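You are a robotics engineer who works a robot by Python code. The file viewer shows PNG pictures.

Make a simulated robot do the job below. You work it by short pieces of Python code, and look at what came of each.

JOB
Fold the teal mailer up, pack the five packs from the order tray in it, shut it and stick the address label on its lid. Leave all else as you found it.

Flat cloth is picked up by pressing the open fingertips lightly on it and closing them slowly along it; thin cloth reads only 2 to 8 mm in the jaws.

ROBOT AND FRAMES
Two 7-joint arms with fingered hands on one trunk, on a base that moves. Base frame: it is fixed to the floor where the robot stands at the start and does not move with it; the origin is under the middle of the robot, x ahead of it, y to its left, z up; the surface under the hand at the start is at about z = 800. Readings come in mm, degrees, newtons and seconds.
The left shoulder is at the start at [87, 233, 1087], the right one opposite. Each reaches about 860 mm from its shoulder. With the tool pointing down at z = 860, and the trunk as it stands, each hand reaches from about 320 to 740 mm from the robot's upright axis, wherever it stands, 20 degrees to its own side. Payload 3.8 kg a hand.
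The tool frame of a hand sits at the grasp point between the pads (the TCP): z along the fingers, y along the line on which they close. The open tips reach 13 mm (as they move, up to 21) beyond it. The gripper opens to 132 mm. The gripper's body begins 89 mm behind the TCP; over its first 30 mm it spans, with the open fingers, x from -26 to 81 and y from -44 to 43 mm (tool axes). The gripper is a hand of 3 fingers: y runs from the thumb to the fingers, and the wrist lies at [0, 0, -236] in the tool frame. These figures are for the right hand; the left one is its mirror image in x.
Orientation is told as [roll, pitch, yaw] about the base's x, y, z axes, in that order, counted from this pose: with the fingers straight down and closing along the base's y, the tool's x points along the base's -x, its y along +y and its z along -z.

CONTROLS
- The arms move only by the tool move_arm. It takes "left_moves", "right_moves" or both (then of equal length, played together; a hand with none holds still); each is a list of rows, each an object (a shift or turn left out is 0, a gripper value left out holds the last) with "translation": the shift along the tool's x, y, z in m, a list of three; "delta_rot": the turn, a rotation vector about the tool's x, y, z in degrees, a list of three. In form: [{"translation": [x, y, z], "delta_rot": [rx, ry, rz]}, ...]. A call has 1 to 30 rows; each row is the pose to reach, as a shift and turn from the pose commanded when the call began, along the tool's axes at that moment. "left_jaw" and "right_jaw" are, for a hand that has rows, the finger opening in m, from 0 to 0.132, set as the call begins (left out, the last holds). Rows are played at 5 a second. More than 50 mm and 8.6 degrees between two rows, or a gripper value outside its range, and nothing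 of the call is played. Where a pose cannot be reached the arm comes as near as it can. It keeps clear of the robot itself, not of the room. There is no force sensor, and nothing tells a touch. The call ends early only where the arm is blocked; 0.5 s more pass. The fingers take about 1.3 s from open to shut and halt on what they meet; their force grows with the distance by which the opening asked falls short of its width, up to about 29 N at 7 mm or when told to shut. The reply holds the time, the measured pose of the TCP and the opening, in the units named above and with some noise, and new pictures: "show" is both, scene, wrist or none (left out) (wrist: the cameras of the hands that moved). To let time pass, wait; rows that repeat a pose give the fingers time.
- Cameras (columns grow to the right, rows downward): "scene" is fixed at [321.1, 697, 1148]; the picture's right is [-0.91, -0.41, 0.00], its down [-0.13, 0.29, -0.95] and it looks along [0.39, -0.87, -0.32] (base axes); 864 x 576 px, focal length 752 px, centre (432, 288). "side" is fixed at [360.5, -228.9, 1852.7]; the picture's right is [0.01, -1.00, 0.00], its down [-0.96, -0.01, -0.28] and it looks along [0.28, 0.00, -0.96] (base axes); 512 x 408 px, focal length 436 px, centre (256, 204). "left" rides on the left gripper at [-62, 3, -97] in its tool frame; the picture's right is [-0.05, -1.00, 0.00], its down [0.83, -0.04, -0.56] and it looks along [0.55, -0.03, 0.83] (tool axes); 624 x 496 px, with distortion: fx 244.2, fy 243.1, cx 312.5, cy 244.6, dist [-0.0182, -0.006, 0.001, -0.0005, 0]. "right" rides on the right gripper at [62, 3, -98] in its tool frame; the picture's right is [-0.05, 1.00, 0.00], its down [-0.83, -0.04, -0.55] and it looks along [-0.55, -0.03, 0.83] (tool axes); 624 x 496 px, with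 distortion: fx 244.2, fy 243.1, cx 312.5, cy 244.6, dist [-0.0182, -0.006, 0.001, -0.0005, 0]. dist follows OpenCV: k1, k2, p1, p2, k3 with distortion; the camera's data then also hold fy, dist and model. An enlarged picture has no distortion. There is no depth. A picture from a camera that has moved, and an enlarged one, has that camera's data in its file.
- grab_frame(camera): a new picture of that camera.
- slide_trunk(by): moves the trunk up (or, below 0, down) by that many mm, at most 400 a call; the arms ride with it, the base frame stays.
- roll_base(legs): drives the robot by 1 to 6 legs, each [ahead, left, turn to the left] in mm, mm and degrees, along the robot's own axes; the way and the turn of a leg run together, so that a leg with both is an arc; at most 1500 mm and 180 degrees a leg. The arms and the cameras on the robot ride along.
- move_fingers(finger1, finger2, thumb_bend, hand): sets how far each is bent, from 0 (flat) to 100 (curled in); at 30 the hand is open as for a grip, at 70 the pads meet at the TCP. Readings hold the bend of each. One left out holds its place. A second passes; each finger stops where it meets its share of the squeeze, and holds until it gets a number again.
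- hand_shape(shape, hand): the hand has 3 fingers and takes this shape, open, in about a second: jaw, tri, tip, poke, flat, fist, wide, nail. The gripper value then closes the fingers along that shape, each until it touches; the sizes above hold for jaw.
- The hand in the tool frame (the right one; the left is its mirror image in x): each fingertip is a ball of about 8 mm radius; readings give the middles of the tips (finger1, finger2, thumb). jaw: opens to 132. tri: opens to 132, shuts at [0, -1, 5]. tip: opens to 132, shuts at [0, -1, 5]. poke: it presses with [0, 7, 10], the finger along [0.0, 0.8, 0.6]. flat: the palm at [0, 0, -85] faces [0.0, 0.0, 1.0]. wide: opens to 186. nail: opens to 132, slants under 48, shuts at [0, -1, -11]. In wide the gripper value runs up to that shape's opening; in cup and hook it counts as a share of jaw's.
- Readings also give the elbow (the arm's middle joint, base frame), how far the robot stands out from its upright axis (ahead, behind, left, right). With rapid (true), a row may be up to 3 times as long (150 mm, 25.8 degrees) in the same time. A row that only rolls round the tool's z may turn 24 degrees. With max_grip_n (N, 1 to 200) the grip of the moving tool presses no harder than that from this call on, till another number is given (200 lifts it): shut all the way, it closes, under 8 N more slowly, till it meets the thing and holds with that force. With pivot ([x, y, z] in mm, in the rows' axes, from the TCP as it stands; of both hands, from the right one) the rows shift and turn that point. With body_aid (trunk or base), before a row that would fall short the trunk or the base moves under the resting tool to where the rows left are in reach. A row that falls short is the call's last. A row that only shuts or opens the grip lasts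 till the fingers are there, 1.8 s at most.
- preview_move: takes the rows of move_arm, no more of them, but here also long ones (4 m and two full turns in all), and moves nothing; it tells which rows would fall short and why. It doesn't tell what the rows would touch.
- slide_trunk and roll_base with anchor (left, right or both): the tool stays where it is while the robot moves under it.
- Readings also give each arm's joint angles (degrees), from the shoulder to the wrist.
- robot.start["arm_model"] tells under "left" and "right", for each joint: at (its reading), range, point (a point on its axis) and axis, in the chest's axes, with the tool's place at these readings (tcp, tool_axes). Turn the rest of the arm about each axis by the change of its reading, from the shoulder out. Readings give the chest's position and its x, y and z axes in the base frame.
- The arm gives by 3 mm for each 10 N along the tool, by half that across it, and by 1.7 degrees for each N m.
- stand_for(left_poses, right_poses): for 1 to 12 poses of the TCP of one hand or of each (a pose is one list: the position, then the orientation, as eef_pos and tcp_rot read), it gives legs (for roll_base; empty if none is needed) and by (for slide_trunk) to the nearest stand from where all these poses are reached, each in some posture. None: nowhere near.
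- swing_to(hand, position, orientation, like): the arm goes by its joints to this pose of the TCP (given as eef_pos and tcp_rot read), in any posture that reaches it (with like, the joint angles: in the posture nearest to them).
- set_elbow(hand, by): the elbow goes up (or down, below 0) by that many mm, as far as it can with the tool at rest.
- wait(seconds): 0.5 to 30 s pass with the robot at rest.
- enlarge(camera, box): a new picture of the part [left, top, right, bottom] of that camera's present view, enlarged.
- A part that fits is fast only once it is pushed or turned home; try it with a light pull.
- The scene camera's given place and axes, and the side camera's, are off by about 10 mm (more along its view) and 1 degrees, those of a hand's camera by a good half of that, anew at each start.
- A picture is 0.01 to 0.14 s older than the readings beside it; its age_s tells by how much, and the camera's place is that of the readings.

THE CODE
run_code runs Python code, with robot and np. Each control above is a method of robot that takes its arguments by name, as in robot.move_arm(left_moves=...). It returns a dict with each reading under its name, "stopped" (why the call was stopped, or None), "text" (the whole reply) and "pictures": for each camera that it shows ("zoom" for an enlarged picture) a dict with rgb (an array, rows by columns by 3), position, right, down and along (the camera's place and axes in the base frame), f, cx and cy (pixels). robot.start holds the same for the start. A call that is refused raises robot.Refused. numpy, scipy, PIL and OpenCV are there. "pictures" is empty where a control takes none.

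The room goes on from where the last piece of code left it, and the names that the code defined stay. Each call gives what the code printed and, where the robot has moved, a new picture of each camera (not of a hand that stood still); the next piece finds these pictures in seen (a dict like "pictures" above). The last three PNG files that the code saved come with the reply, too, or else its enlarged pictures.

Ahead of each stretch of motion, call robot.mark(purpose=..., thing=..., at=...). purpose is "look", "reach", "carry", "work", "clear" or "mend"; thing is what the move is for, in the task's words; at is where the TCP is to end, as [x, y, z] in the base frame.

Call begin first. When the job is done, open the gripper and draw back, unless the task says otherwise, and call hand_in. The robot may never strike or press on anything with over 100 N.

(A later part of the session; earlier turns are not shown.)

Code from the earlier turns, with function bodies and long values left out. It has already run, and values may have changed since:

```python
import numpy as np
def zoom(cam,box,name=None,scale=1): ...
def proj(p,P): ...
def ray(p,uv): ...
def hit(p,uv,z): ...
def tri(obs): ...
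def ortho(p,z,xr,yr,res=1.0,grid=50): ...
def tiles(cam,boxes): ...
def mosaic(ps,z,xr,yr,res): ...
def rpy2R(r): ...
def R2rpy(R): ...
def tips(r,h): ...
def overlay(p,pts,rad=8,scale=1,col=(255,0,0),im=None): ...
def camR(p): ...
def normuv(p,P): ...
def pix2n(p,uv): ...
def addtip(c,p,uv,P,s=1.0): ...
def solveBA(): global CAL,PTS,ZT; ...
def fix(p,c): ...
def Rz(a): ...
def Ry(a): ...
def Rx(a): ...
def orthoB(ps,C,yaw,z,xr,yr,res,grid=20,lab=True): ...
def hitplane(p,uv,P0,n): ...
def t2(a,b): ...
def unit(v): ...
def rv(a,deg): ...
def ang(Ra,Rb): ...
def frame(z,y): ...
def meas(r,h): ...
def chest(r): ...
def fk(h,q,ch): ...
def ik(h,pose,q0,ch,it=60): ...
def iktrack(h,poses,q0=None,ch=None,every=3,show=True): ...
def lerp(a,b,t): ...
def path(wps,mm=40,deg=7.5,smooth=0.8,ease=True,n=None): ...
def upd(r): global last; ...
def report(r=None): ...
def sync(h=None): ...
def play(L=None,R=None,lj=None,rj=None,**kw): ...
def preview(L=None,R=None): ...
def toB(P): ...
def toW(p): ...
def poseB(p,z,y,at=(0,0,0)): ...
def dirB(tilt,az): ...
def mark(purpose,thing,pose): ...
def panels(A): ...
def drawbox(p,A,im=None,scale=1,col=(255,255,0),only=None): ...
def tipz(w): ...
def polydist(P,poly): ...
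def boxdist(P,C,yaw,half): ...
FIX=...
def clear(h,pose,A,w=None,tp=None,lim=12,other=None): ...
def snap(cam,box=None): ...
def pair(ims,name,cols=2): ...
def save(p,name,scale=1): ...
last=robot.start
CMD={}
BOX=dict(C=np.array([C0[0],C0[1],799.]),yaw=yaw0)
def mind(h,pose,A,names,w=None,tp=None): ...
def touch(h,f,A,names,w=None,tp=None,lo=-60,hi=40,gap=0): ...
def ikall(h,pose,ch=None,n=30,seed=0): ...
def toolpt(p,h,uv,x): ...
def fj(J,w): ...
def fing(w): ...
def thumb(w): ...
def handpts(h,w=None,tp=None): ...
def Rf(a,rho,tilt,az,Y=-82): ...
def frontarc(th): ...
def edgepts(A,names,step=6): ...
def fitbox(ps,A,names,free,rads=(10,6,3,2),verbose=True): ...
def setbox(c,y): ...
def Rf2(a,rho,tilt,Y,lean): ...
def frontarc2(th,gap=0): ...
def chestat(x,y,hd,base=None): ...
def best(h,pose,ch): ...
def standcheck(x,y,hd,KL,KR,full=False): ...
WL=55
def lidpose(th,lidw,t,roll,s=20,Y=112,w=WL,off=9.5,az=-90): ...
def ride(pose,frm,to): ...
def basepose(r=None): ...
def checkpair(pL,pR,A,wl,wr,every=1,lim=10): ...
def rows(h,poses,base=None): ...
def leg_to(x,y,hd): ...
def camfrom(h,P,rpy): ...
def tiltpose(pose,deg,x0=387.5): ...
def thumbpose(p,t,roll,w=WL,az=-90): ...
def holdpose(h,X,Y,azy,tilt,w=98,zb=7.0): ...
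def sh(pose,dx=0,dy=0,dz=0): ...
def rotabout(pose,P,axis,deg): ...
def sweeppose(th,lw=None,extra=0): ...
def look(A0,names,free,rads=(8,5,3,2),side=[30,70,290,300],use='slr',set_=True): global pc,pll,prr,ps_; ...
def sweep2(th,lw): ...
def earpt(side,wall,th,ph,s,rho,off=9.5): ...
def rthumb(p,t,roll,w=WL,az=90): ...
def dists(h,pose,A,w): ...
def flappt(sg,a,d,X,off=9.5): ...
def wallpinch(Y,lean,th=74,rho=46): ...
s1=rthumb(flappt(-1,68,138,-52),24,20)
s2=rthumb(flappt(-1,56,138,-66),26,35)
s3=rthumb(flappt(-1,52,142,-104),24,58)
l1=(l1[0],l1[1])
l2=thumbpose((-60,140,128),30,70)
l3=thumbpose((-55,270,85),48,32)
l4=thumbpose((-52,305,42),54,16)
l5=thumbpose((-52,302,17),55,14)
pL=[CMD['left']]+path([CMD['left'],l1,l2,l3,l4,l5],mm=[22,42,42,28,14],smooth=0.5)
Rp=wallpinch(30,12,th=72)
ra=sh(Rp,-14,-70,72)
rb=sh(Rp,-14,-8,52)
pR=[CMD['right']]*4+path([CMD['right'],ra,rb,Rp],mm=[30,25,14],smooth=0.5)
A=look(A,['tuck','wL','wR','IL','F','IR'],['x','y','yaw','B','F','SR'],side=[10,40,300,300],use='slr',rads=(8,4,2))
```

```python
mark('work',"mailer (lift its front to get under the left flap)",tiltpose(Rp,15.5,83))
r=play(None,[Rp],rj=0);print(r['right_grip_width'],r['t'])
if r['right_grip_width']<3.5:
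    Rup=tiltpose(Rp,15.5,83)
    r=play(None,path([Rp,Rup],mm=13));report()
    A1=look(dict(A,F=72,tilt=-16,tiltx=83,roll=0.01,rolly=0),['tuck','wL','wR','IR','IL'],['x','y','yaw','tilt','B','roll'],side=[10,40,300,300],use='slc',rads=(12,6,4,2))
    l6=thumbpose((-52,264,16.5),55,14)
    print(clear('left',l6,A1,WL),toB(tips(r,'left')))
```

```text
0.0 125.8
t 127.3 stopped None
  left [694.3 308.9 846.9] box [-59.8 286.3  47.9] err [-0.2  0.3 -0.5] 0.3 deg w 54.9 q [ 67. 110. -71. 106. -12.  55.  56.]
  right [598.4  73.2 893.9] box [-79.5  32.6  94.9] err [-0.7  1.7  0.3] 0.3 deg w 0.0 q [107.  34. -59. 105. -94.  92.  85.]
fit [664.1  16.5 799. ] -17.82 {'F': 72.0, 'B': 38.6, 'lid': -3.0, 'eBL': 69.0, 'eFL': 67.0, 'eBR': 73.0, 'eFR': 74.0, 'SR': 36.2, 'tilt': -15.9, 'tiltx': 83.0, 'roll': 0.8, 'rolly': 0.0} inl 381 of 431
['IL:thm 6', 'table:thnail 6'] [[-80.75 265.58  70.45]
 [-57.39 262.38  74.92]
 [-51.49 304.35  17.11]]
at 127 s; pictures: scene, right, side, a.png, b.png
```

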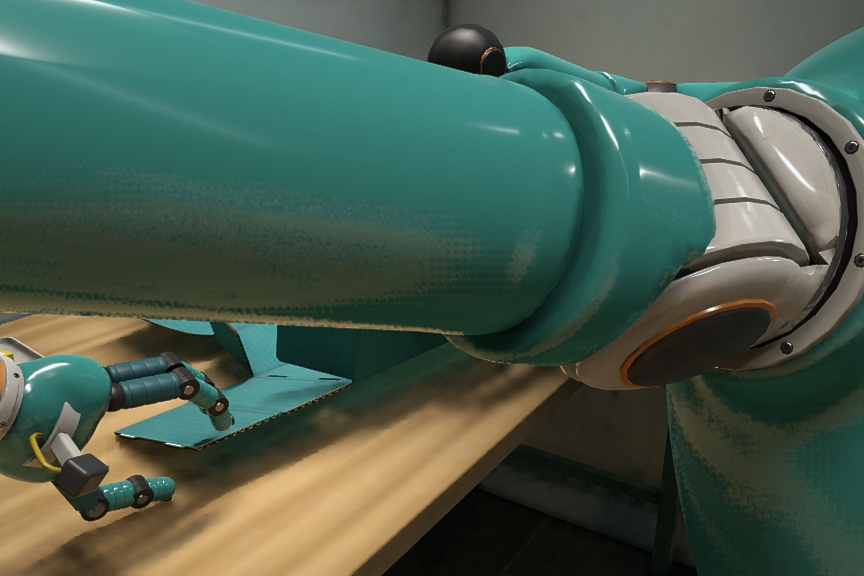

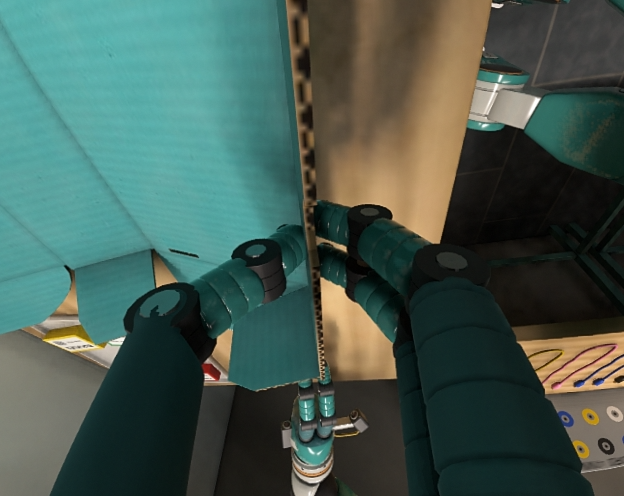

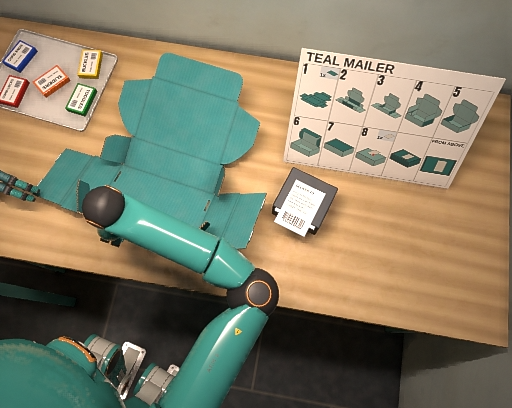

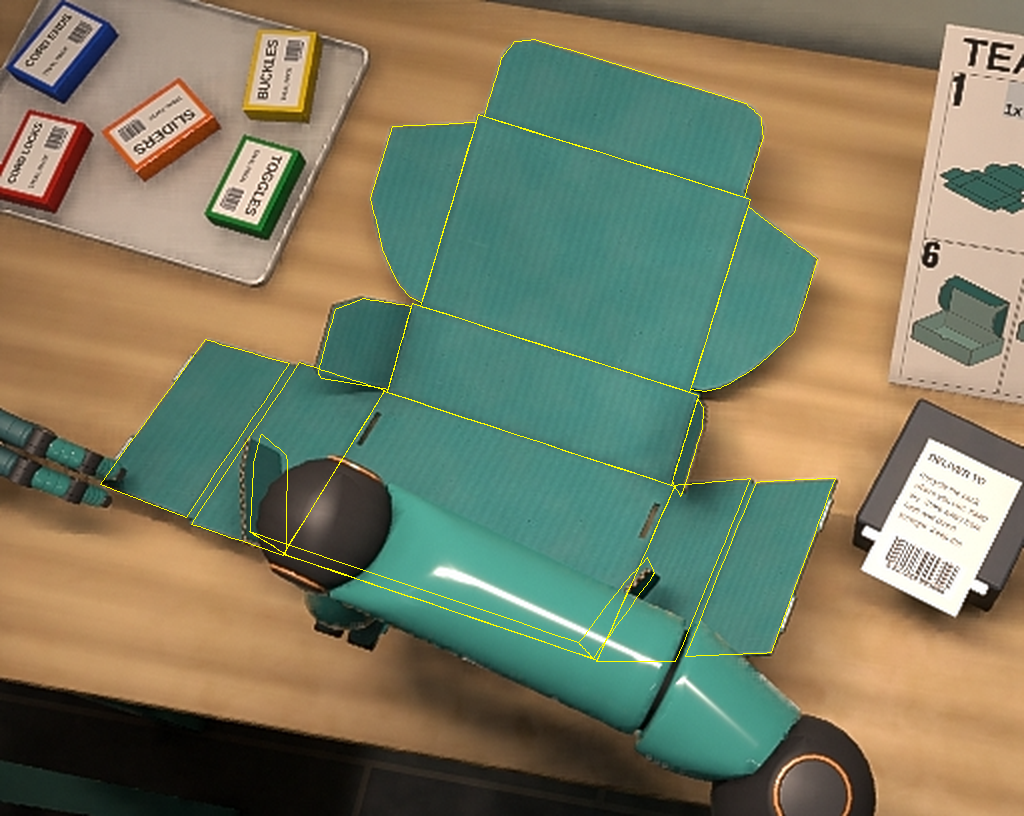

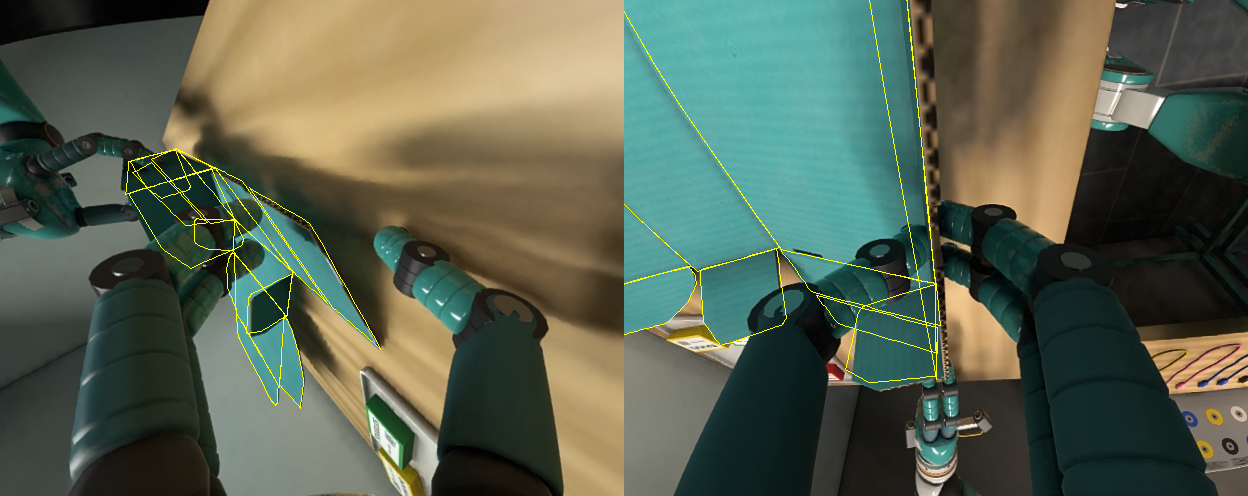

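```python
pL1=path([CMD['left'],l6],mm=14);pR1=[Rup]*len(pL1)+path([Rup,Rp,sh(Rp,1,0,-2)],mm=[14,3],smooth=0.3)
fl=[thumbpose(flappt(1,a,136,np.interp(a,[12,60],[-52,-44])),np.interp(a,[12,82],[56,22]),np.interp(a,[12,82],[14,30])) for a in(15,25,40,55,68,81)]
pL2=path([l6]+fl,mm=15,deg=6,smooth=0.5)
for a,p in zip((15,25,40,55,68,81),fl): print(a,clear('left',p,dict(A,F=72,SL=a),WL,other=(Rp,0)))
iktrack('left',pL2,every=6)
t=preview(pL1+pL2,[Rp])
if 'short' not in t:
    mark('reach',"mailer's left side flap",l6)
    r=play(pL1,pR1);report()
    mark('work',"mailer's left side wall",fl[-1])
    r=play(pL2,None);report()
    A=look(dict(A,F=70),['tuck','wL','wR','IR','F'],['x','y','yaw','B','F','SR'],side=[10,40,300,300],use='slr',rads=(8,4,2))
    A2=look(dict(A,SL=75,IL=14),['SL','IL'],['SL','IL'],side=[10,40,300,300],use='slr',rads=(10,6,3),set_=False)
```

```text
15 ['IL:thm -5']
25 ['IL:thm -3']
40 ['IL:thm -0']
55 ['IL:thtip 0']
68 ['IL:thtip 0']
81 ['IL:thtip 0']
l 0 [ 69. 108. -69. 112. -16.  49.  62.] err 0.0 elbow [ 549.  623. 1143.] wrist [740. 451. 990.]
l 6 [ 82. 107. -56. 122. -47.  55. 101.] err 0.0 elbow [ 558.  613. 1152.] wrist [ 712.  361. 1106.]
l 12 [101.  87. -57. 123. -68.  74. 129.] err 0.0 elbow [ 631.  538. 1133.] wrist [ 672.  244. 1167.]
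every row is in reach
left fingertips at the last pose, as now bent (base frame): [[610.0, 143.0, 953.0], [626.0, 126.0, 958.0], [669.0, 178.0, 933.0]]
right fingertips at the last pose, as now bent (base frame): [[572.0, 70.0, 837.0], [578.0, 93.0, 841.0], [586.0, 77.0, 845.0]]
t 129.7 stopped None
  left [680.6 268.8 846. ] box [-61.5 245.2  47. ] err [-0.9 -1.  -0.9] 0.3 deg w 55.4 q [ 68. 107. -69. 111. -15.  49.  62.]
  right [581.7  78.8 843.6] box [-97.5  34.1  44.6] err [ 0.1  1.7 -1.4] 0.2 deg w 0.0 q [ 103.   35.  -68.  121. -115.   88.   96.]
t 132.7 stopped None
  left [642.7 158.7 947.5] box [-63.9 128.8 148.5] err [-1.4  0.8 -1.4] 0.1 deg w 54.6 q [100.  87. -57. 124. -68.  74. 130.]
  right [581.9  78.3 843.7] box [-97.1  33.7  44.7] err [ 0.3  1.2 -1.3] 0.1 deg w 0.0 q [ 103.   35.  -68.  121. -115.   88.   96.]
fit [665.2  12.9 799. ] -19.85 {'F': 64.3, 'B': 39.2, 'lid': -3.0, 'eBL': 69.0, 'eFL': 67.0, 'eBR': 73.0, 'eFR': 74.0, 'SR': 33.4} inl 314 of 352
fit [665.2  12.9 799. ] -19.85 {'F': 64.3, 'B': 39.2, 'lid': -3.0, 'eBL': 69.0, 'eFL': 67.0, 'eBR': 73.0, 'eFR': 74.0, 'SR': 33.4, 'SL': 77.1, 'IL': 8.8} inl 73 of 135
at 133 s; pictures: scene, right, left, side, a.png, b.png
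```

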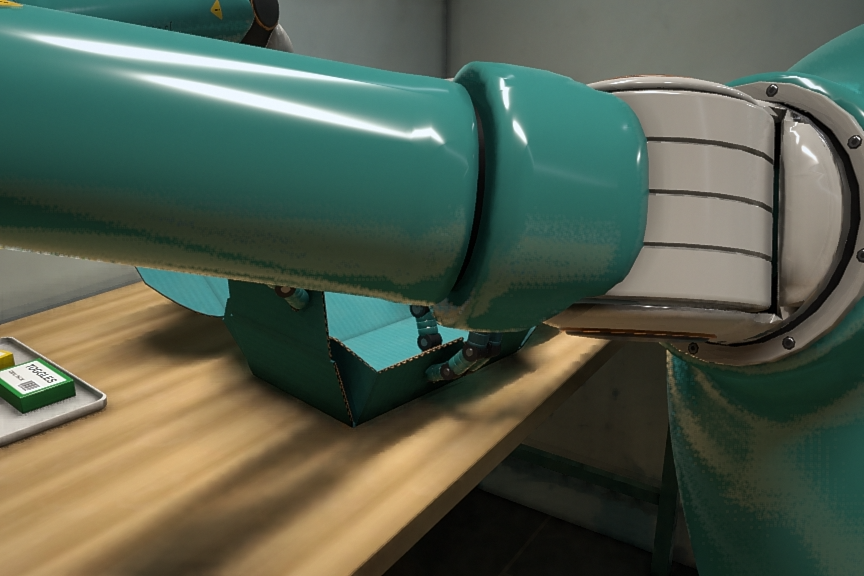

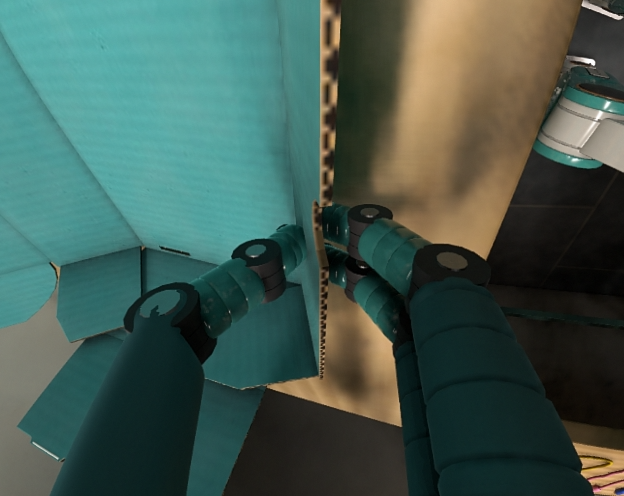

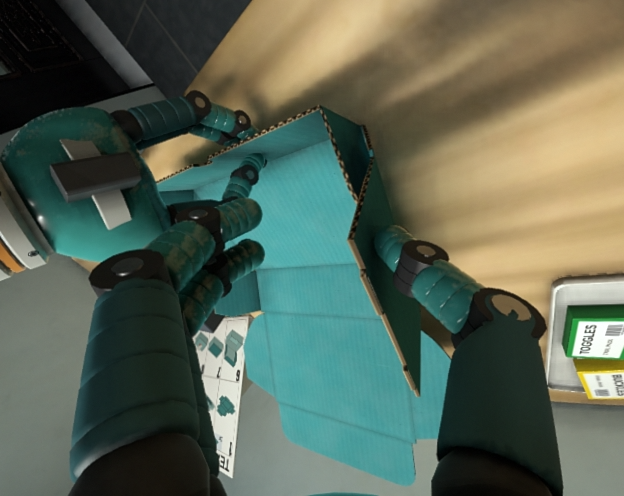

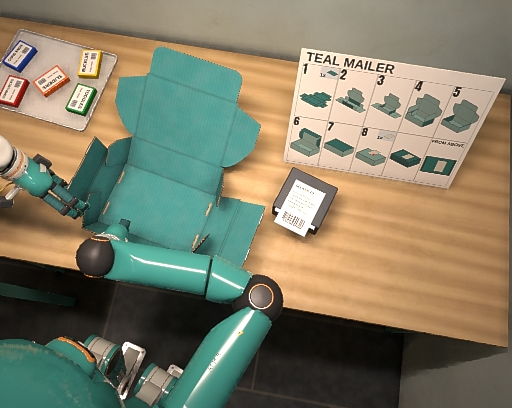

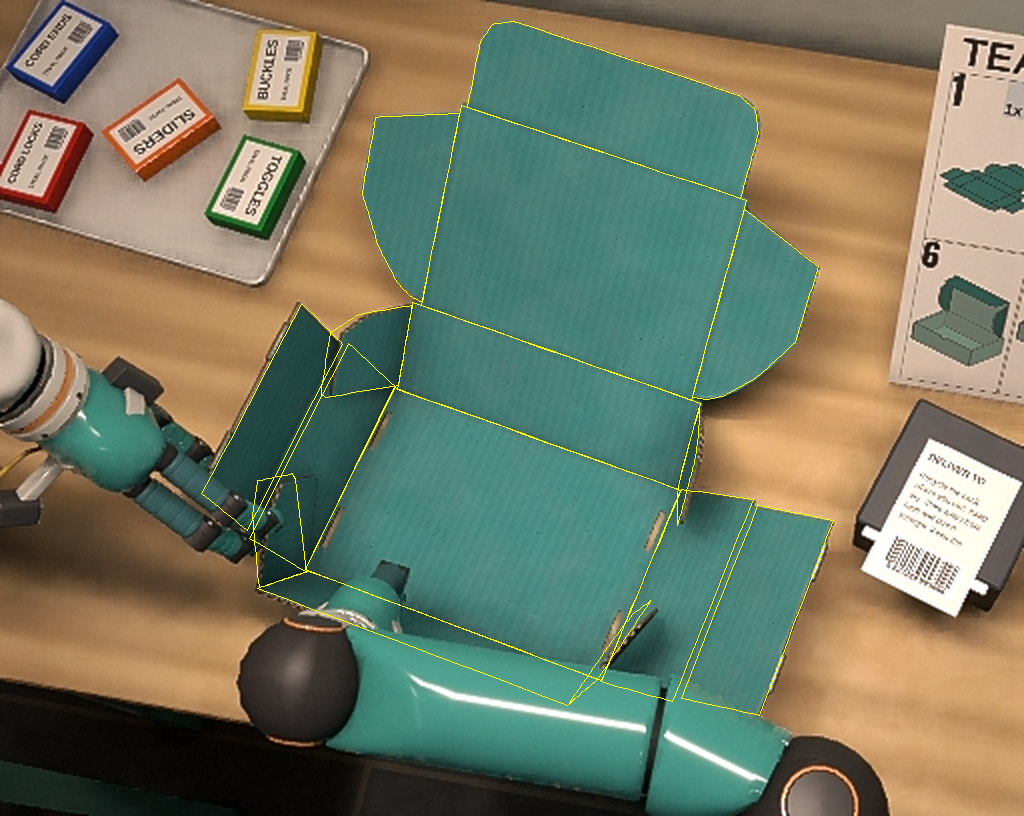

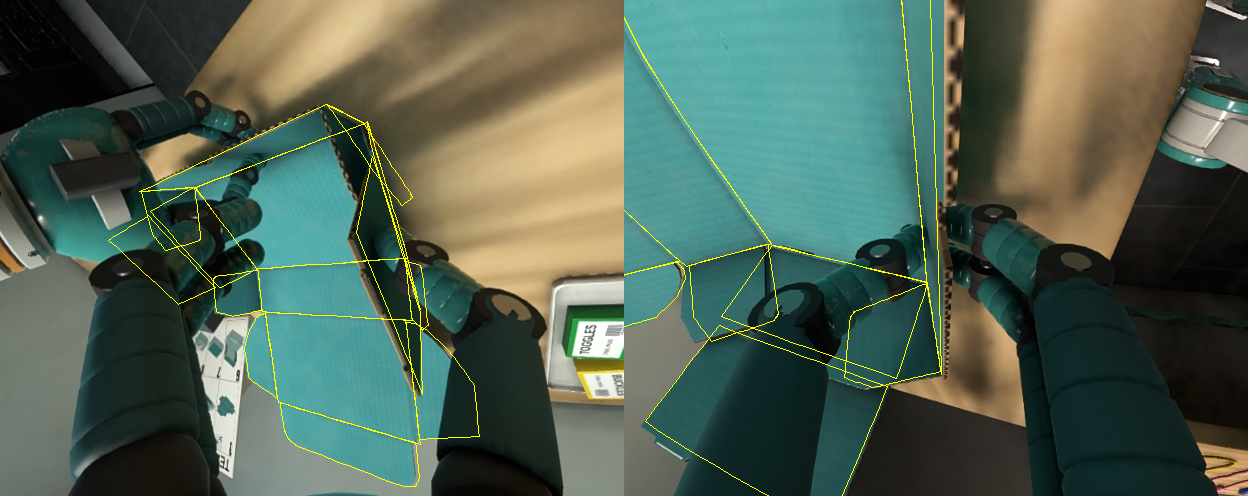

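```python
import inspect
import dis
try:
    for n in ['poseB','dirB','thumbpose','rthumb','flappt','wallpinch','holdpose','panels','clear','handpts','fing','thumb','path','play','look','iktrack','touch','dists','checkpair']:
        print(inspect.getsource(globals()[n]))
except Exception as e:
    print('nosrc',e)
for c in ['scene','side','left','right']:
    p=snap(c)
    globals()['p_'+c]=p
save(p_side,'a.png',2); save(p_left,'b.png',1.5); save(p_right,'c.png',1.5)
```

```text
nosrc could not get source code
at 133 s; pictures: a.png, b.png, c.png
```

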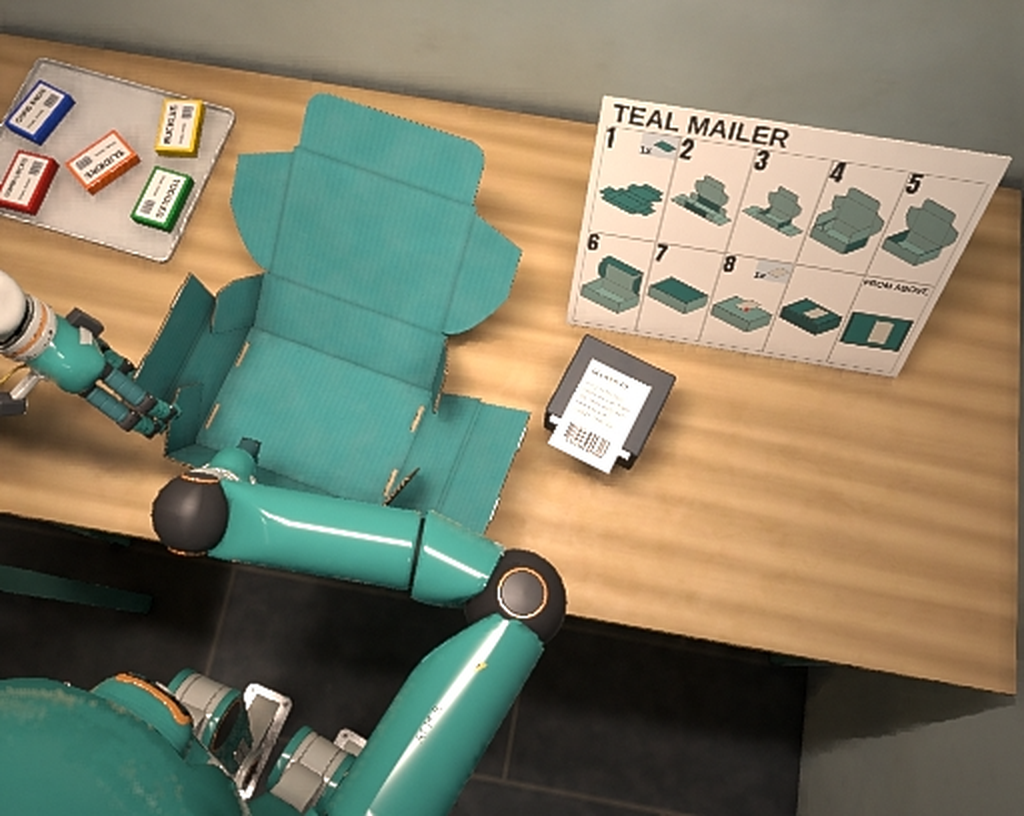

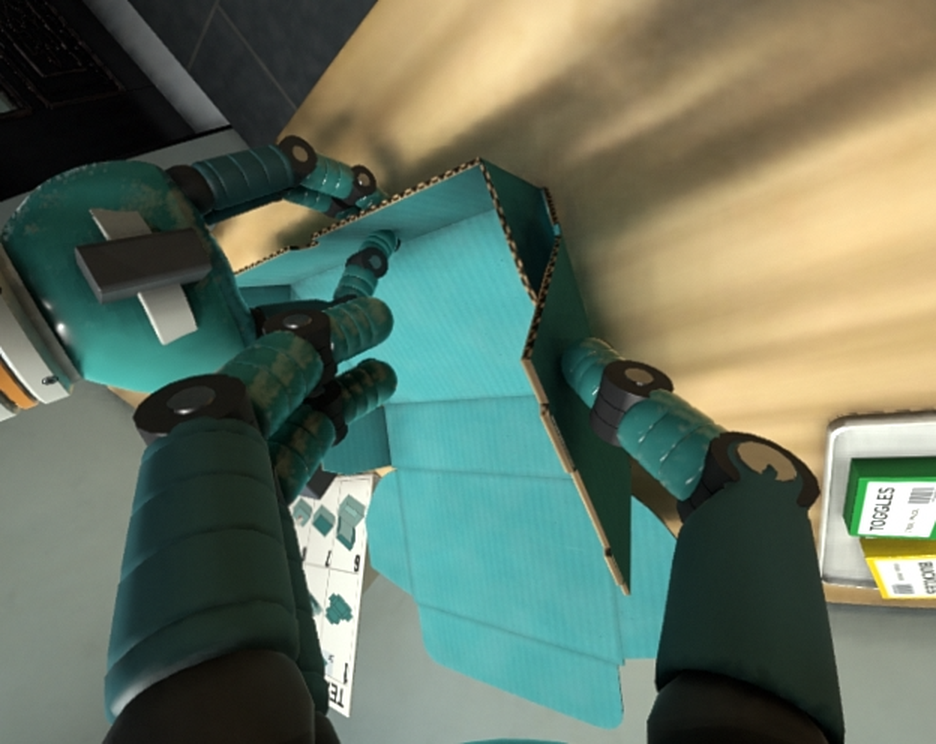

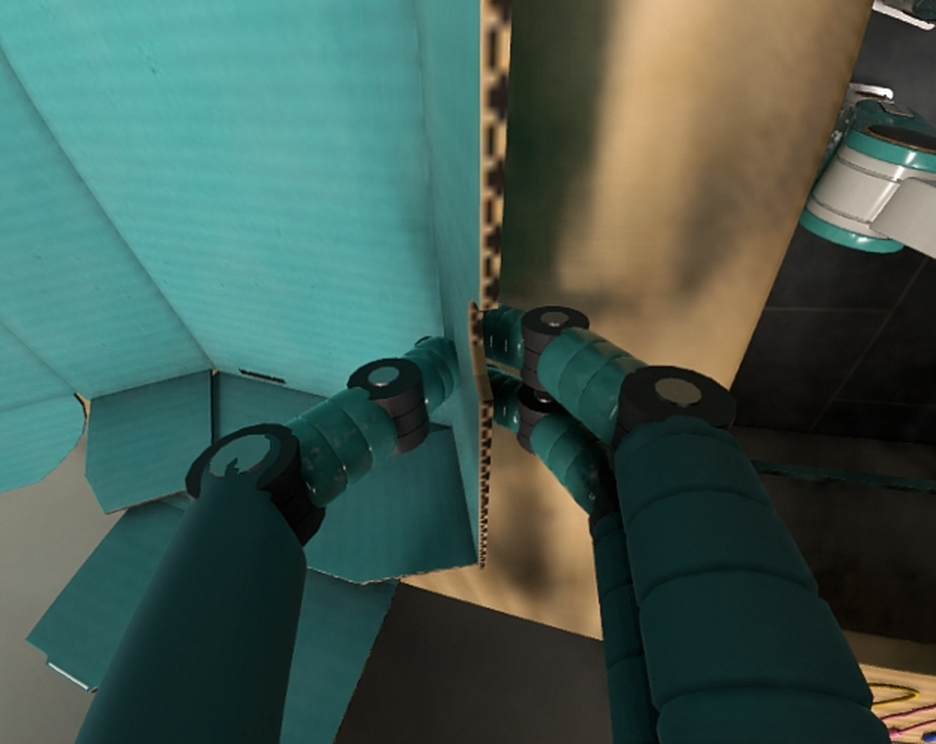

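```python
np.set_printoptions(precision=2,suppress=True,linewidth=160)
def pb(pose):
    P,R=pose
    Rb=Rz(BOX['yaw']).T@R
    return 'P%s x%s y%s z%s'%(toB(P).round(1),Rb[:,0].round(2),Rb[:,1].round(2),Rb[:,2].round(2))
print(type(CMD), CMD.keys())
for h in CMD: print(h, pb(CMD[h]))
print(dirB(0,0),dirB(30,0),dirB(30,90))
print(pb(poseB([0,0,0],[0,0,-1],[0,1,0])))
print(pb(poseB([0,0,0],[0,0,-1],[0,1,0],at=(0,-35,4))))
print('fing',fing(0),fing(55),fing(132))
print('thumb',thumb(0),thumb(55),thumb(132))
hp=handpts('left',55); print(type(hp), [np.shape(x) for x in hp] if isinstance(hp,(list,tuple)) else np.shape(hp))
pn=panels(dict(A,SL=77,IL=9))
print(type(pn), list(pn.keys()) if isinstance(pn,dict) else len(pn))
for k in pn: print(k, pn[k] if not isinstance(pn[k],(list,tuple)) else [np.round(x,1).tolist() if hasattr(x,'shape') else x for x in pn[k]])
print(FIX)
```

```text
<class 'dict'> dict_keys(['left', 'right'])
left P[-69.1 129.2 149.9] x[ 0.88 -0.43  0.19] y[-0.47 -0.82  0.33] z[ 0.01 -0.38 -0.92]
right P[-100.5   32.    46. ] x[ 0.1  -0.98 -0.2 ] y[-0.95 -0.03 -0.31] z[ 0.3   0.22 -0.93]
[ 0.  0. -1.] [ 0.5   0.   -0.87] [ 0.    0.5  -0.87]
P[0. 0. 0.] x[-1.  0.  0.] y[-0.  1.  0.] z[ 0.  0. -1.]
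P[-0. 35.  4.] x[-1.  0.  0.] y[-0.  1.  0.] z[ 0.  0. -1.]
fing [0. 8. 5.] [ 0.   34.78  4.99] [ 0. 74.  5.]
thumb [ 0. -9.  4.] [  0.   -36.85   3.59] [  0. -75.   4.]
<class 'tuple'> [(60, 4), (60,)]
<class 'dict'> ['base', 'F', 'B', 'lid', 'tuck', 'eFL', 'eBL', 'wL', 'SL', 'IL', 'eFR', 'eBR', 'wR', 'SR', 'IR']
base [[ -82.  -126.     1.5]
 [  82.  -126.     1.5]
 [  82.   126.     1.5]
 [ -82.   126.     1.5]]
F [[-114.57 -123.     69.06]
 [ -82.   -123.      1.5 ]
 [ -82.    123.      1.5 ]
 [-114.57  123.     69.06]]
B [[  82.   -123.      1.5 ]
 [ 140.52 -123.     49.2 ]
 [ 140.52  123.     49.2 ]
 [  82.    123.      1.5 ]]
lid [[ 140.52 -115.5    49.2 ]
 [ 269.66 -115.5   143.66]
 [ 269.66  115.5   143.66]
 [ 140.52  115.5    49.2 ]]
tuck [[ 269.66 -110.5   143.66]
 [ 308.81 -110.5   172.3 ]
 [ 320.91 -104.    181.15]
 [ 326.16  -89.    184.99]
 [ 326.16   89.    184.99]
 [ 320.91  104.    181.15]
 [ 308.81  110.5   172.3 ]
 [ 269.66  110.5   143.66]]
eFL [[ -83.3   123.      4.2 ]
 [ -22.77  151.52   33.38]
 [ -20.78  153.28   38.78]
 [ -42.49  153.28   83.82]
 [ -69.28  143.32   85.34]
 [-113.7   123.     67.26]]
eBL [[ 84.33 123.     3.4 ]
 [ 41.27 149.16  56.22]
 [ 41.71 150.77  62.  ]
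 [ 80.47 150.77  93.6 ]
 [105.59 141.64  83.36]
 [138.58 123.    47.62]]
wL [[142.54 115.5   50.68]
 [144.15 127.    51.86]
 [149.8  139.    55.99]
 [168.37 160.    69.57]
 [197.42 181.    90.83]
 [245.85 181.   126.25]
 [264.41 115.5  139.83]]
SL [[-83.   126.     1.5 ]
 [ 83.   126.     1.5 ]
 [ 83.   142.94  74.87]
 [-83.   142.94  74.87]]
IL [[-79.   143.93  81.5 ]
 [-76.   149.04 154.62]
 [ 76.   149.04 154.62]
 [ 79.   143.93  81.5 ]]
eFR [[ -83.3  -123.      4.2 ]
 [ -20.09 -143.12   34.67]
 [ -17.93 -144.36   40.16]
 [ -39.65 -144.36   85.2 ]
 [ -67.37 -137.33   86.26]
 [-113.7  -123.     67.26]]
eBR [[  84.33 -123.      3.4 ]
 [  40.22 -144.34   57.51]
 [  40.6  -145.66   63.37]
 [  79.35 -145.66   94.96]
 [ 104.84 -138.2    84.27]
 [ 138.58 -123.     47.62]]
wR [[ 142.54 -115.5    50.68]
 [ 144.15 -127.     51.86]
 [ 149.8  -139.     55.99]
 [ 168.37 -160.     69.57]
 [ 197.42 -181.     90.83]
 [ 245.85 -181.    126.25]
 [ 264.41 -115.5   139.83]]
SR [[ -83.   -126.      1.5 ]
 [  83.   -126.      1.5 ]
 [  83.   -188.85   42.97]
 [ -83.   -188.85   42.97]]
IR [[ -79.   -194.44   46.66]
 [ -76.   -255.62   87.04]
 [  76.   -255.62   87.04]
 [  79.   -194.44   46.66]]
{'table': (array([881.15, 328.04, 784.  ]), -9.49, array([ 340, 1300,   15])), 'printer': (array([ 676., -348.,  836.]), -27.0, array([57, 60, 38])), 'tray': (array([1026.,  326.,  805.]), -16.2, array([122, 149,   8])), 'label': (array([ 649.7, -334.3,  874.5]), -26.7, array([57. , 38. ,  1.5]))}
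at 133 s; pictures: none, as the robot has not moved
```

```python
for w in [0,55,132]:
    P,names=handpts('left',w)
    print('w',w)
    for p,n in zip(P,names):
        if w==132 or ('th' in str(n)): print(n,p)
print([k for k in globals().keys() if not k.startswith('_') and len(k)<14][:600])
```

```text
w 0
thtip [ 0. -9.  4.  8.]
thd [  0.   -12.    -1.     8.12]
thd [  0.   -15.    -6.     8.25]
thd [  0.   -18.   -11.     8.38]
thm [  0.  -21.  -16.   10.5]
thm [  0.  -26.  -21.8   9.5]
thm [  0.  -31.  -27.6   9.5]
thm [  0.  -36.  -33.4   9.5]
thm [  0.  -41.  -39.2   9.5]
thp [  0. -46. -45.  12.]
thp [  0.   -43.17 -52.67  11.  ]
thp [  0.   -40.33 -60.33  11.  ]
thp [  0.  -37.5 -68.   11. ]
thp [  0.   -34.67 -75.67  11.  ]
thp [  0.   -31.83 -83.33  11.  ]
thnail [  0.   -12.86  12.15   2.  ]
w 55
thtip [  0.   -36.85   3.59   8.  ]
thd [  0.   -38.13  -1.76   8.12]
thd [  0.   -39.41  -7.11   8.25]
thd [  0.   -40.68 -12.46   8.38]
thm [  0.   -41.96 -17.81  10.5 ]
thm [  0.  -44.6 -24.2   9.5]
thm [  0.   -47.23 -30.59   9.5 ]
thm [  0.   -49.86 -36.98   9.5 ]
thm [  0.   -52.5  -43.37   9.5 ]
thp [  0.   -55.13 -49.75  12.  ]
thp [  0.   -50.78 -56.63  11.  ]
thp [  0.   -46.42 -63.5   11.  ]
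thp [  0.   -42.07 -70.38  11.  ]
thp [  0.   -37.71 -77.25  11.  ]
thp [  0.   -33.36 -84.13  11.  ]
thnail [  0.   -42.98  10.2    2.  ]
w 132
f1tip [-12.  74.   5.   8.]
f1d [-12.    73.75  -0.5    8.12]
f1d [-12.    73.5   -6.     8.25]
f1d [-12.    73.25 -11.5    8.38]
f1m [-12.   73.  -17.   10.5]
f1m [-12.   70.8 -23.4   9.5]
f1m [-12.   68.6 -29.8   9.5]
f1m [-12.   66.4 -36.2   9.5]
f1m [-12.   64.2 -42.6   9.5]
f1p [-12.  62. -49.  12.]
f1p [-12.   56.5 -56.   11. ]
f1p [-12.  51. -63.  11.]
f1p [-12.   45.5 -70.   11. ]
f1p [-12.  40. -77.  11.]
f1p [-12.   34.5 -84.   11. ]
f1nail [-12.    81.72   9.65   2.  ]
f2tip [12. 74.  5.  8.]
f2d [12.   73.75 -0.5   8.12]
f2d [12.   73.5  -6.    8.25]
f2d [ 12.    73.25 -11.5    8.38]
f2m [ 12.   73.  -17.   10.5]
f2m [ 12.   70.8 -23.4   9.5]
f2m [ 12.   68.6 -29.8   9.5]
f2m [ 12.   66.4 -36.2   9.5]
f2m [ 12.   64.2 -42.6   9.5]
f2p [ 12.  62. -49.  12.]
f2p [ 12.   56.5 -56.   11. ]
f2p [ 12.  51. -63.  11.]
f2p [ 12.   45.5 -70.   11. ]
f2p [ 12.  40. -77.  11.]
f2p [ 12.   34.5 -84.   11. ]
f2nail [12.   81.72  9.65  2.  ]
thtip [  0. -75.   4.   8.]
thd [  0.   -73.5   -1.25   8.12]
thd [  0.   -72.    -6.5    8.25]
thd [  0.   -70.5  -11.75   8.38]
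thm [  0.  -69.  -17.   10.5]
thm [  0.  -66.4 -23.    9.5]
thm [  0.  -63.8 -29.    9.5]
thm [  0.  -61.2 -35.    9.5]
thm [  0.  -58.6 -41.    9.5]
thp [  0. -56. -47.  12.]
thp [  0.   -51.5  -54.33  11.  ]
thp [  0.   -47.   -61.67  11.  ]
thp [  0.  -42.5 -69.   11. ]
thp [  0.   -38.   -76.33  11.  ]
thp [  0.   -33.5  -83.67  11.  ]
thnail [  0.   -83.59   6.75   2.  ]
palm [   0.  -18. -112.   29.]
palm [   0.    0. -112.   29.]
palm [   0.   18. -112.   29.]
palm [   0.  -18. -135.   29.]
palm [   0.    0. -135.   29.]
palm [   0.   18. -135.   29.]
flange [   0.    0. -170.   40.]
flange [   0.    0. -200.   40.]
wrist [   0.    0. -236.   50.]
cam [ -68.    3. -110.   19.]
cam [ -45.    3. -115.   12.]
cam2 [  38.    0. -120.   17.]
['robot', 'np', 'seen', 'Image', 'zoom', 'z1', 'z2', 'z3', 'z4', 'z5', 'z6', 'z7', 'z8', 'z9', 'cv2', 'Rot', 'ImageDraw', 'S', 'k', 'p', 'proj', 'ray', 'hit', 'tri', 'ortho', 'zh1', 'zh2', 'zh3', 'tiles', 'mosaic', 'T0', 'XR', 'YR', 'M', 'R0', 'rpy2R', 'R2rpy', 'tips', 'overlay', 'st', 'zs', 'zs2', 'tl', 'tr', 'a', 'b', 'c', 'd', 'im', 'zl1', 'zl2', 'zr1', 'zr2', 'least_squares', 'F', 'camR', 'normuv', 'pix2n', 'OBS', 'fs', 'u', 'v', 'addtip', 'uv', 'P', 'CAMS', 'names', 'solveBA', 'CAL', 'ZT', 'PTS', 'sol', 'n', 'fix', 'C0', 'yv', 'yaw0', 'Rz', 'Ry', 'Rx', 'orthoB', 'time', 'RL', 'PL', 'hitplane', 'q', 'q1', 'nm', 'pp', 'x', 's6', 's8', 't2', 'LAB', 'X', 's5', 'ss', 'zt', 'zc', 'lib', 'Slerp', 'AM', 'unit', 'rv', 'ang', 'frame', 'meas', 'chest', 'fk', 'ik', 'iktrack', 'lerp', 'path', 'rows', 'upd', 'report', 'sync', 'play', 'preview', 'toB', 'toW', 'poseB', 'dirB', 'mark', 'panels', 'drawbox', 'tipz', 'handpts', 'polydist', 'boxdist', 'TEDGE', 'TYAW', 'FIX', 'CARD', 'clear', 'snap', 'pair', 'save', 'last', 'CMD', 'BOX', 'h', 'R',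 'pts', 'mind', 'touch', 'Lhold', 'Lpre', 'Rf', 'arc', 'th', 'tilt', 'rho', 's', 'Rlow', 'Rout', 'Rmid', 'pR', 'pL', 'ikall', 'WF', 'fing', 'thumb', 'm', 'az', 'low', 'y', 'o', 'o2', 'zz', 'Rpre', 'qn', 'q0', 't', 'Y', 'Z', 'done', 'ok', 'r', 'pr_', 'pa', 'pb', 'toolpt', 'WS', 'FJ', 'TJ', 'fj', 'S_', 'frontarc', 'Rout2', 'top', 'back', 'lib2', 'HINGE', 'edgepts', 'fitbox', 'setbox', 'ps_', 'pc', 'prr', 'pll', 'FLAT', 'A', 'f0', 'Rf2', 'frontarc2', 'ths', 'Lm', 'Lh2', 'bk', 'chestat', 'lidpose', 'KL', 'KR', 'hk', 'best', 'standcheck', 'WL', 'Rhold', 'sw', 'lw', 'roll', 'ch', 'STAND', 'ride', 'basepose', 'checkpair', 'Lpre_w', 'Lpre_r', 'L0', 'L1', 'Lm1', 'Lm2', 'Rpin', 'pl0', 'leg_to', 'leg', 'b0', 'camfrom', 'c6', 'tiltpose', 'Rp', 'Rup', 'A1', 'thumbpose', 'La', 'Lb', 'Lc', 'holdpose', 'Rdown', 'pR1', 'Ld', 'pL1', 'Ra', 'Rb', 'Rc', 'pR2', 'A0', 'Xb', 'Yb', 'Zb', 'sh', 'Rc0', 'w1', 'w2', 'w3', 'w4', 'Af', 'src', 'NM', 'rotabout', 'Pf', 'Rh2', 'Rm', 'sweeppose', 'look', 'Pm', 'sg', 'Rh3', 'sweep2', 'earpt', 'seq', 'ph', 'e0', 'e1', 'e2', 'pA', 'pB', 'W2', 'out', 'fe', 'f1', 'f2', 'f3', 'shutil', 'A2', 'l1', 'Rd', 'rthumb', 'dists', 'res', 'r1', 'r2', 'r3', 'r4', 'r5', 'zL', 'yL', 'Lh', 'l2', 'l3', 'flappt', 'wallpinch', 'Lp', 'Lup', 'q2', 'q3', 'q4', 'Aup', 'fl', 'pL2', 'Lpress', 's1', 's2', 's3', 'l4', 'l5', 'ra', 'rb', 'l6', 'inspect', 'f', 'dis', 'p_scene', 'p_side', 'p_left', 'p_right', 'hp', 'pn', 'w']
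at 133 s; pictures: none, as the robot has not moved
```

```python
if 'handpts0' not in globals(): handpts0=handpts
def handpts(h,w=None,tp=None):
    if w is None or w<=132: return handpts0(h,w,tp)
    P,n=handpts0(h,132); P=P.copy()
    for pre,base,sg,tipy in (('f',np.array([29,-91.]),1,w/2+8.5),('th',np.array([-29,-91.]),-1,w/2+9.5)):
        idx=[i for i,k in enumerate(n) if (str(k)[:2] in('f1','f2') if pre=='f' else str(k).startswith('th'))]
        t=P[idx[0],1:3]-base; L=np.linalg.norm(t); a0=np.arctan2(sg*t[0],t[1]); a1=np.arcsin(min(1,(tipy-29)/L)); d=(a1-a0)*sg
        for i in idx:
            v=P[i,1:3]-base
            P[i,1:3]=base+np.array([v[0]*np.cos(d)+v[1]*np.sin(d),-v[0]*np.sin(d)+v[1]*np.cos(d)])
    return P,n
def tipof(h,w,name):
    P,n=handpts(h,w); return P[list(n).index(name),:3]
print(tipof('left',186,'f1tip'),tipof('left',186,'thtip'),tipof('left',167,'f1tip'))
def wallpt(wall,th,rho,Y,off=9.5):
    s=1 if wall=='B' else -1; t=np.radians(th)
    return np.array([s*(82+rho*np.cos(t)+off*np.sin(t)),Y,1.5+rho*np.sin(t)-off*np.cos(t)])
def vpose(p,t,psi,chi,ry,w):
    # p: place of the inner finger tip; t tilt from left; psi turn in the V plane; chi roll; ry turn about box Y
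    z=np.array([0,-np.sin(np.radians(t)),-np.cos(np.radians(t))]); y=np.array([1.,0,0]); x=np.cross(y,z)
    R=np.c_[x,y,z]@Rx(psi)@Rz(chi); R=Ry(ry)@R
    return poseB(p,R[:,2],R[:,1],at=tipof('left',w,'f1tip'))
def ptB(pose,pt): return toB(pose[0]+pose[1]@np.array(pt))
Av=dict(A,F=90,B=90,SL=5,SR=5,IL=0,IR=0)
for t,psi,chi in [(50,0,0),(50,0,-9),(50,0,9),(55,0,9),(55,0,-9)]:
    ps=vpose(wallpt('B',90,50,110,11),t,psi,chi,0,170)
    print(t,psi,chi,pb(ps),'f2',ptB(ps,tipof('left',170,'f2tip')),'th',ptB(ps,tipof('left',170,'thtip')))
    print('  ',clear('left',ps,Av,170,lim=8))
print(ikall('left',ps))
print(robot.start['arm_model']['left'])
```

```text
[-12.   101.5  -13.64] [   0.   -102.5   -15.25] [-12.    92.    -5.72]
50 0 0 P[ -0.5 112.5  37.9] x[-0.    0.64 -0.77] y[ 1. -0.  0.] z[ 0.   -0.77 -0.64] f2 [ 93.   125.43  33.11] th [-95.   118.77  43.19]
   ['F:thd -1', 'B:f1m -6', 'lid:f1m 5', 'eFL:thd -1', 'eBL:f1m -6', 'wL:f1m 1']
50 0 -9 P[ -1.2 103.   49.2] x[-0.16  0.63 -0.76] y[ 0.99  0.1  -0.12] z[ 0.   -0.77 -0.64] f2 [ 89.25 125.24  33.34] th [-94.56  99.77  65.84]
   ['F:thm -10', 'B:f1m -6', 'lid:f1m 4', 'eFL:thm -5', 'eBL:f1m -6', 'wL:f1m -1']
50 0 9 P[  2.5 121.8  26.8] x[ 0.16  0.63 -0.76] y[ 0.99 -0.1   0.12] z[ 0.   -0.77 -0.64] f2 [ 96.75 125.24  33.34] th [-90.81 137.58  20.78]
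   ['F:thtip 8', 'B:f1m -5', 'lid:f1m 6', 'eFL:thtip 8', 'eBL:f1m -5', 'wL:f1m 3']
55 0 9 P[  2.5 119.6  25.9] x[ 0.16  0.57 -0.81] y[ 0.99 -0.09  0.13] z[-0.   -0.82 -0.57] f2 [ 96.75 123.6   32.08] th [-90.81 134.8   18.49]
   ['F:thtip 5', 'B:f1m -5', 'lid:f1m 8', 'eFL:thtip 5', 'eBL:f1m -5', 'wL:f1m 6']
55 0 -9 P[ -1.2 102.8  49.8] x[-0.16  0.57 -0.81] y[ 0.99  0.09 -0.13] z[-0.   -0.82 -0.57] f2 [ 89.25 123.6   32.08] th [-94.56 101.06  66.67]
   ['F:thm -10', 'B:f1m -5', 'lid:f1m 6', 'eFL:thm -6', 'eBL:f1m -5', 'wL:f1m 2']
[(np.float64(39.93445155337895), array([  49.1 ,   54.68,   -9.6 ,  104.07,  -78.49,   74.48, -131.56]), array([589.72, 517.63, 895.11])), (np.float64(39.912781831476636), array([ 49.43,  56.16, -11.06, 104.09, 102.75, -72.93,  48.1 ]), array([591.88, 521.6 , 901.47])), (np.float64(39.842413761028126), array([ 50.41,  59.67, -14.79, 104.16, 105.81, -69.17,  47.1 ]), array([596.86, 530.32, 917.25])), (np.float64(39.72852027401436), array([ 52.06,  63.83, -19.67, 104.27, 109.7 , -64.73,  45.56]), array([602.69, 539.05, 937.23])), (np.float64(39.56445406626861), array([ 55.02,  68.77, -26.51, 104.44, 114.84, -59.39,  43.1 ]), array([609.64, 546.86, 963.02])), (np.float64(39.51007483287158), array([ 55.95,  69.97, -28.4 , 104.49, 116.22, -58.08,  42.37]), array([611.32, 548.34, 969.69])), (np.float64(37.387702996623005), array([  48.61,   51.75,   -6.78,  104.04,  -80.89,   77.61, -130.97]), array([585.51, 509.11, 883.08])), (np.float64(33.83411680820437), array([  48.27,   48.42,   -3.73,  104.01,  -83.52,   81.17, -130.5 ]), array([580.72, 498.48, 870.27])), (np.float64(29.89131544563179), array([ 73.1 ,  81.17, -55.95, 105.37, 134.11, -44.91,  30.74]), array([ 627.79,  550.88, 1045.32])), (np.float64(29.769151432381022), array([  62.27,   75.86,  -39.72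,  104.88,  -56.02,   51.46, -142.23]), array([ 619.54,  552.81, 1005.2 ])), (np.float64(28.96798522277919), array([ 74.17,  81.52, -57.46, 105.38, 135.03, -44.42,  30.  ]), array([ 628.41,  550.42, 1048.54])), (np.float64(28.961241363185493), array([  48.12,   43.87,    0.26,  104.  ,  -87.05,   86.04, -130.08]), array([574.14, 482.46, 854.25])), (np.float64(24.384445664715415), array([ 48.29,  39.64,   3.85, 104.02,  89.72, -90.62,  50.04]), array([568.13, 465.98, 841.03])), (np.float64(22.193282110272563), array([ 48.48,  37.65,   5.51, 104.02,  88.2 , -92.81,  50.  ]), array([565.38, 457.71, 835.42])), (np.float64(21.554025095664358), array([  48.51,   36.99,    6.02,  104.02,  -92.31,   93.45, -130.04]), array([564.3 , 455.05, 833.54])), (np.float64(15.48936521817329), array([ 49.32,  31.4 ,  10.66, 104.09,  83.34, -99.51,  49.51]), array([556.48, 430.3 , 820.09])), (np.float64(10.764902566869452), array([  50.23,   27.06,   14.27,  104.15,   79.83, -104.24,   48.82]), array([550.51, 409.62, 811.84])), (np.float64(10.441316205995093), array([ 132.47,   77.37, -136.56,  105.02,   13.35,   34.89,  160.91]), array([ 647.37,  480.73, 1184.63])), (np.float64(10.157793755926221), array([  50.37,   26.5 ,   14.73,  104.16,   79.37, -104.84,   48.7 ]), array([549.75, 406.88, 810.92])), (np.float64(8.29094157006736), array([100.4 ,  84.91, -92.36, 105.85, 155.71, -36.7 ,  13.1 ]), array([ 638.84,  532.32, 1110.68])), (np.float64(4.369977026655093), array([134.07,   0.72, 138.99, 104.96, 106.18, 110.63, 119.85]), array([ 569.  ,  123.56, 1135.76])), (np.float64(3.4765104955391024), array([ 133.49,    0.09,  138.08,  104.94,  -73.09, -111.52,  -59.85]), array([ 567.78,  121.8 , 1131.85])), (np.float64(3.4260103942002615), array([ 133.46,    0.05,  138.02,  104.94,  -73.05, -111.57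,  -59.83]), array([ 567.7 ,  121.68, 1131.63])), (np.float64(3.4229757192342163), array([133.46,   0.02, 138.03, 104.97, 106.97, 111.58, 120.15]), array([ 567.59,  121.58, 1131.57])), (np.float64(3.3016993589886283), array([ 133.38,   -0.04,  137.89,  104.95,  -72.95, -111.7 ,  -59.79]), array([ 567.49,  121.41, 1131.09])), (np.float64(3.226145357499462), array([ 136.89,   74.25, -143.77,  104.72, -158.07,  -36.26,  -26.11]), array([ 648.14,  465.09, 1198.58])), (np.float64(3.1738191273408347), array([ 136.92,   74.23, -143.83,  104.72, -158.01,  -36.28,  -26.16]), array([ 648.14,  464.96, 1198.68]))]
{'at': [130.11, 56.07, -80.2, 73.3, -72.99, 100.06, -42.82], 'range': [[-66.0, 170.0], [-23.0, 147.0], [-147.0, 147.0], [2.0, 144.0], [-164.0, 164.0], [-115.0, 115.0], [-172.0, 172.0]], 'point': [[20.0, 173.9, 0.0], [35.6, 233.0, 32.0], [93.2, 276.7, 96.3], [238.3, 352.2, 254.6], [301.5, 303.9, 314.6], [406.5, 157.8, 407.3], [431.3, 157.7, 358.1]], 'axis': [[0.0, -0.9553, -0.2955], [-0.6443, -0.226, 0.7306], [-0.5953, -0.4514, -0.6647], [0.7167, 0.0757, -0.6933], [-0.5191, 0.7218, -0.4577], [0.6551, 0.68, 0.3294], [-0.4499, 0.0008, 0.8931]], 'slides': [False, False, False, False, False, False, False], 'tcp': [512.9, 157.6, 196.2], 'tool_axes': [[-0.8931, -0.0004, -0.4499], [0.0, 1.0, -0.0009], [0.4499, -0.0008, -0.8931]]}
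at 133 s; pictures: none, as the robot has not moved
```

```python
def hookpose(B,rho,Y,t,psi,chi,ry,w,names=('B','eBL','wL','lid'),gap=0.):
    Ah=dict(A,B=B)
    lo,hi=5,30
    for it in range(14):
        m=(lo+hi)/2
        ps=vpose(wallpt('B',B,rho,Y,m),t,psi,chi,ry,w)
        d=mindist('left',ps,Ah,w,('B',))
        if d<gap: lo=m
        else: hi=m
    return ps,m
print(dists('left',ps,Av,170))
```

```text
{'base': np.float64(21.928985646561884), 'F': np.float64(-9.718865073081886), 'B': np.float64(-5.339718807520138), 'lid': np.float64(5.8140543697092575), 'tuck': np.float64(92.74044098773088), 'eFL': np.float64(-6.401015627279509), 'eBL': np.float64(-5.339718807520151), 'wL': np.float64(1.7796782280883896), 'SL': np.float64(21.804857482722767), 'IL': np.float64(57.766044821285064), 'eFR': np.float64(214.91012386346745), 'eBR': np.float64(223.75951213187435), 'wR': np.float64(217.99109166753732), 'SR': np.float64(227.00917237872537), 'IR': np.float64(305.0367870508749), 'table': np.float64(24.082393840346064), 'printer': np.float64(371.2665215383316), 'tray': np.float64(110.67458911117822), 'label': np.float64(392.1170248421371)}
at 133 s; pictures: none, as the robot has not moved
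```

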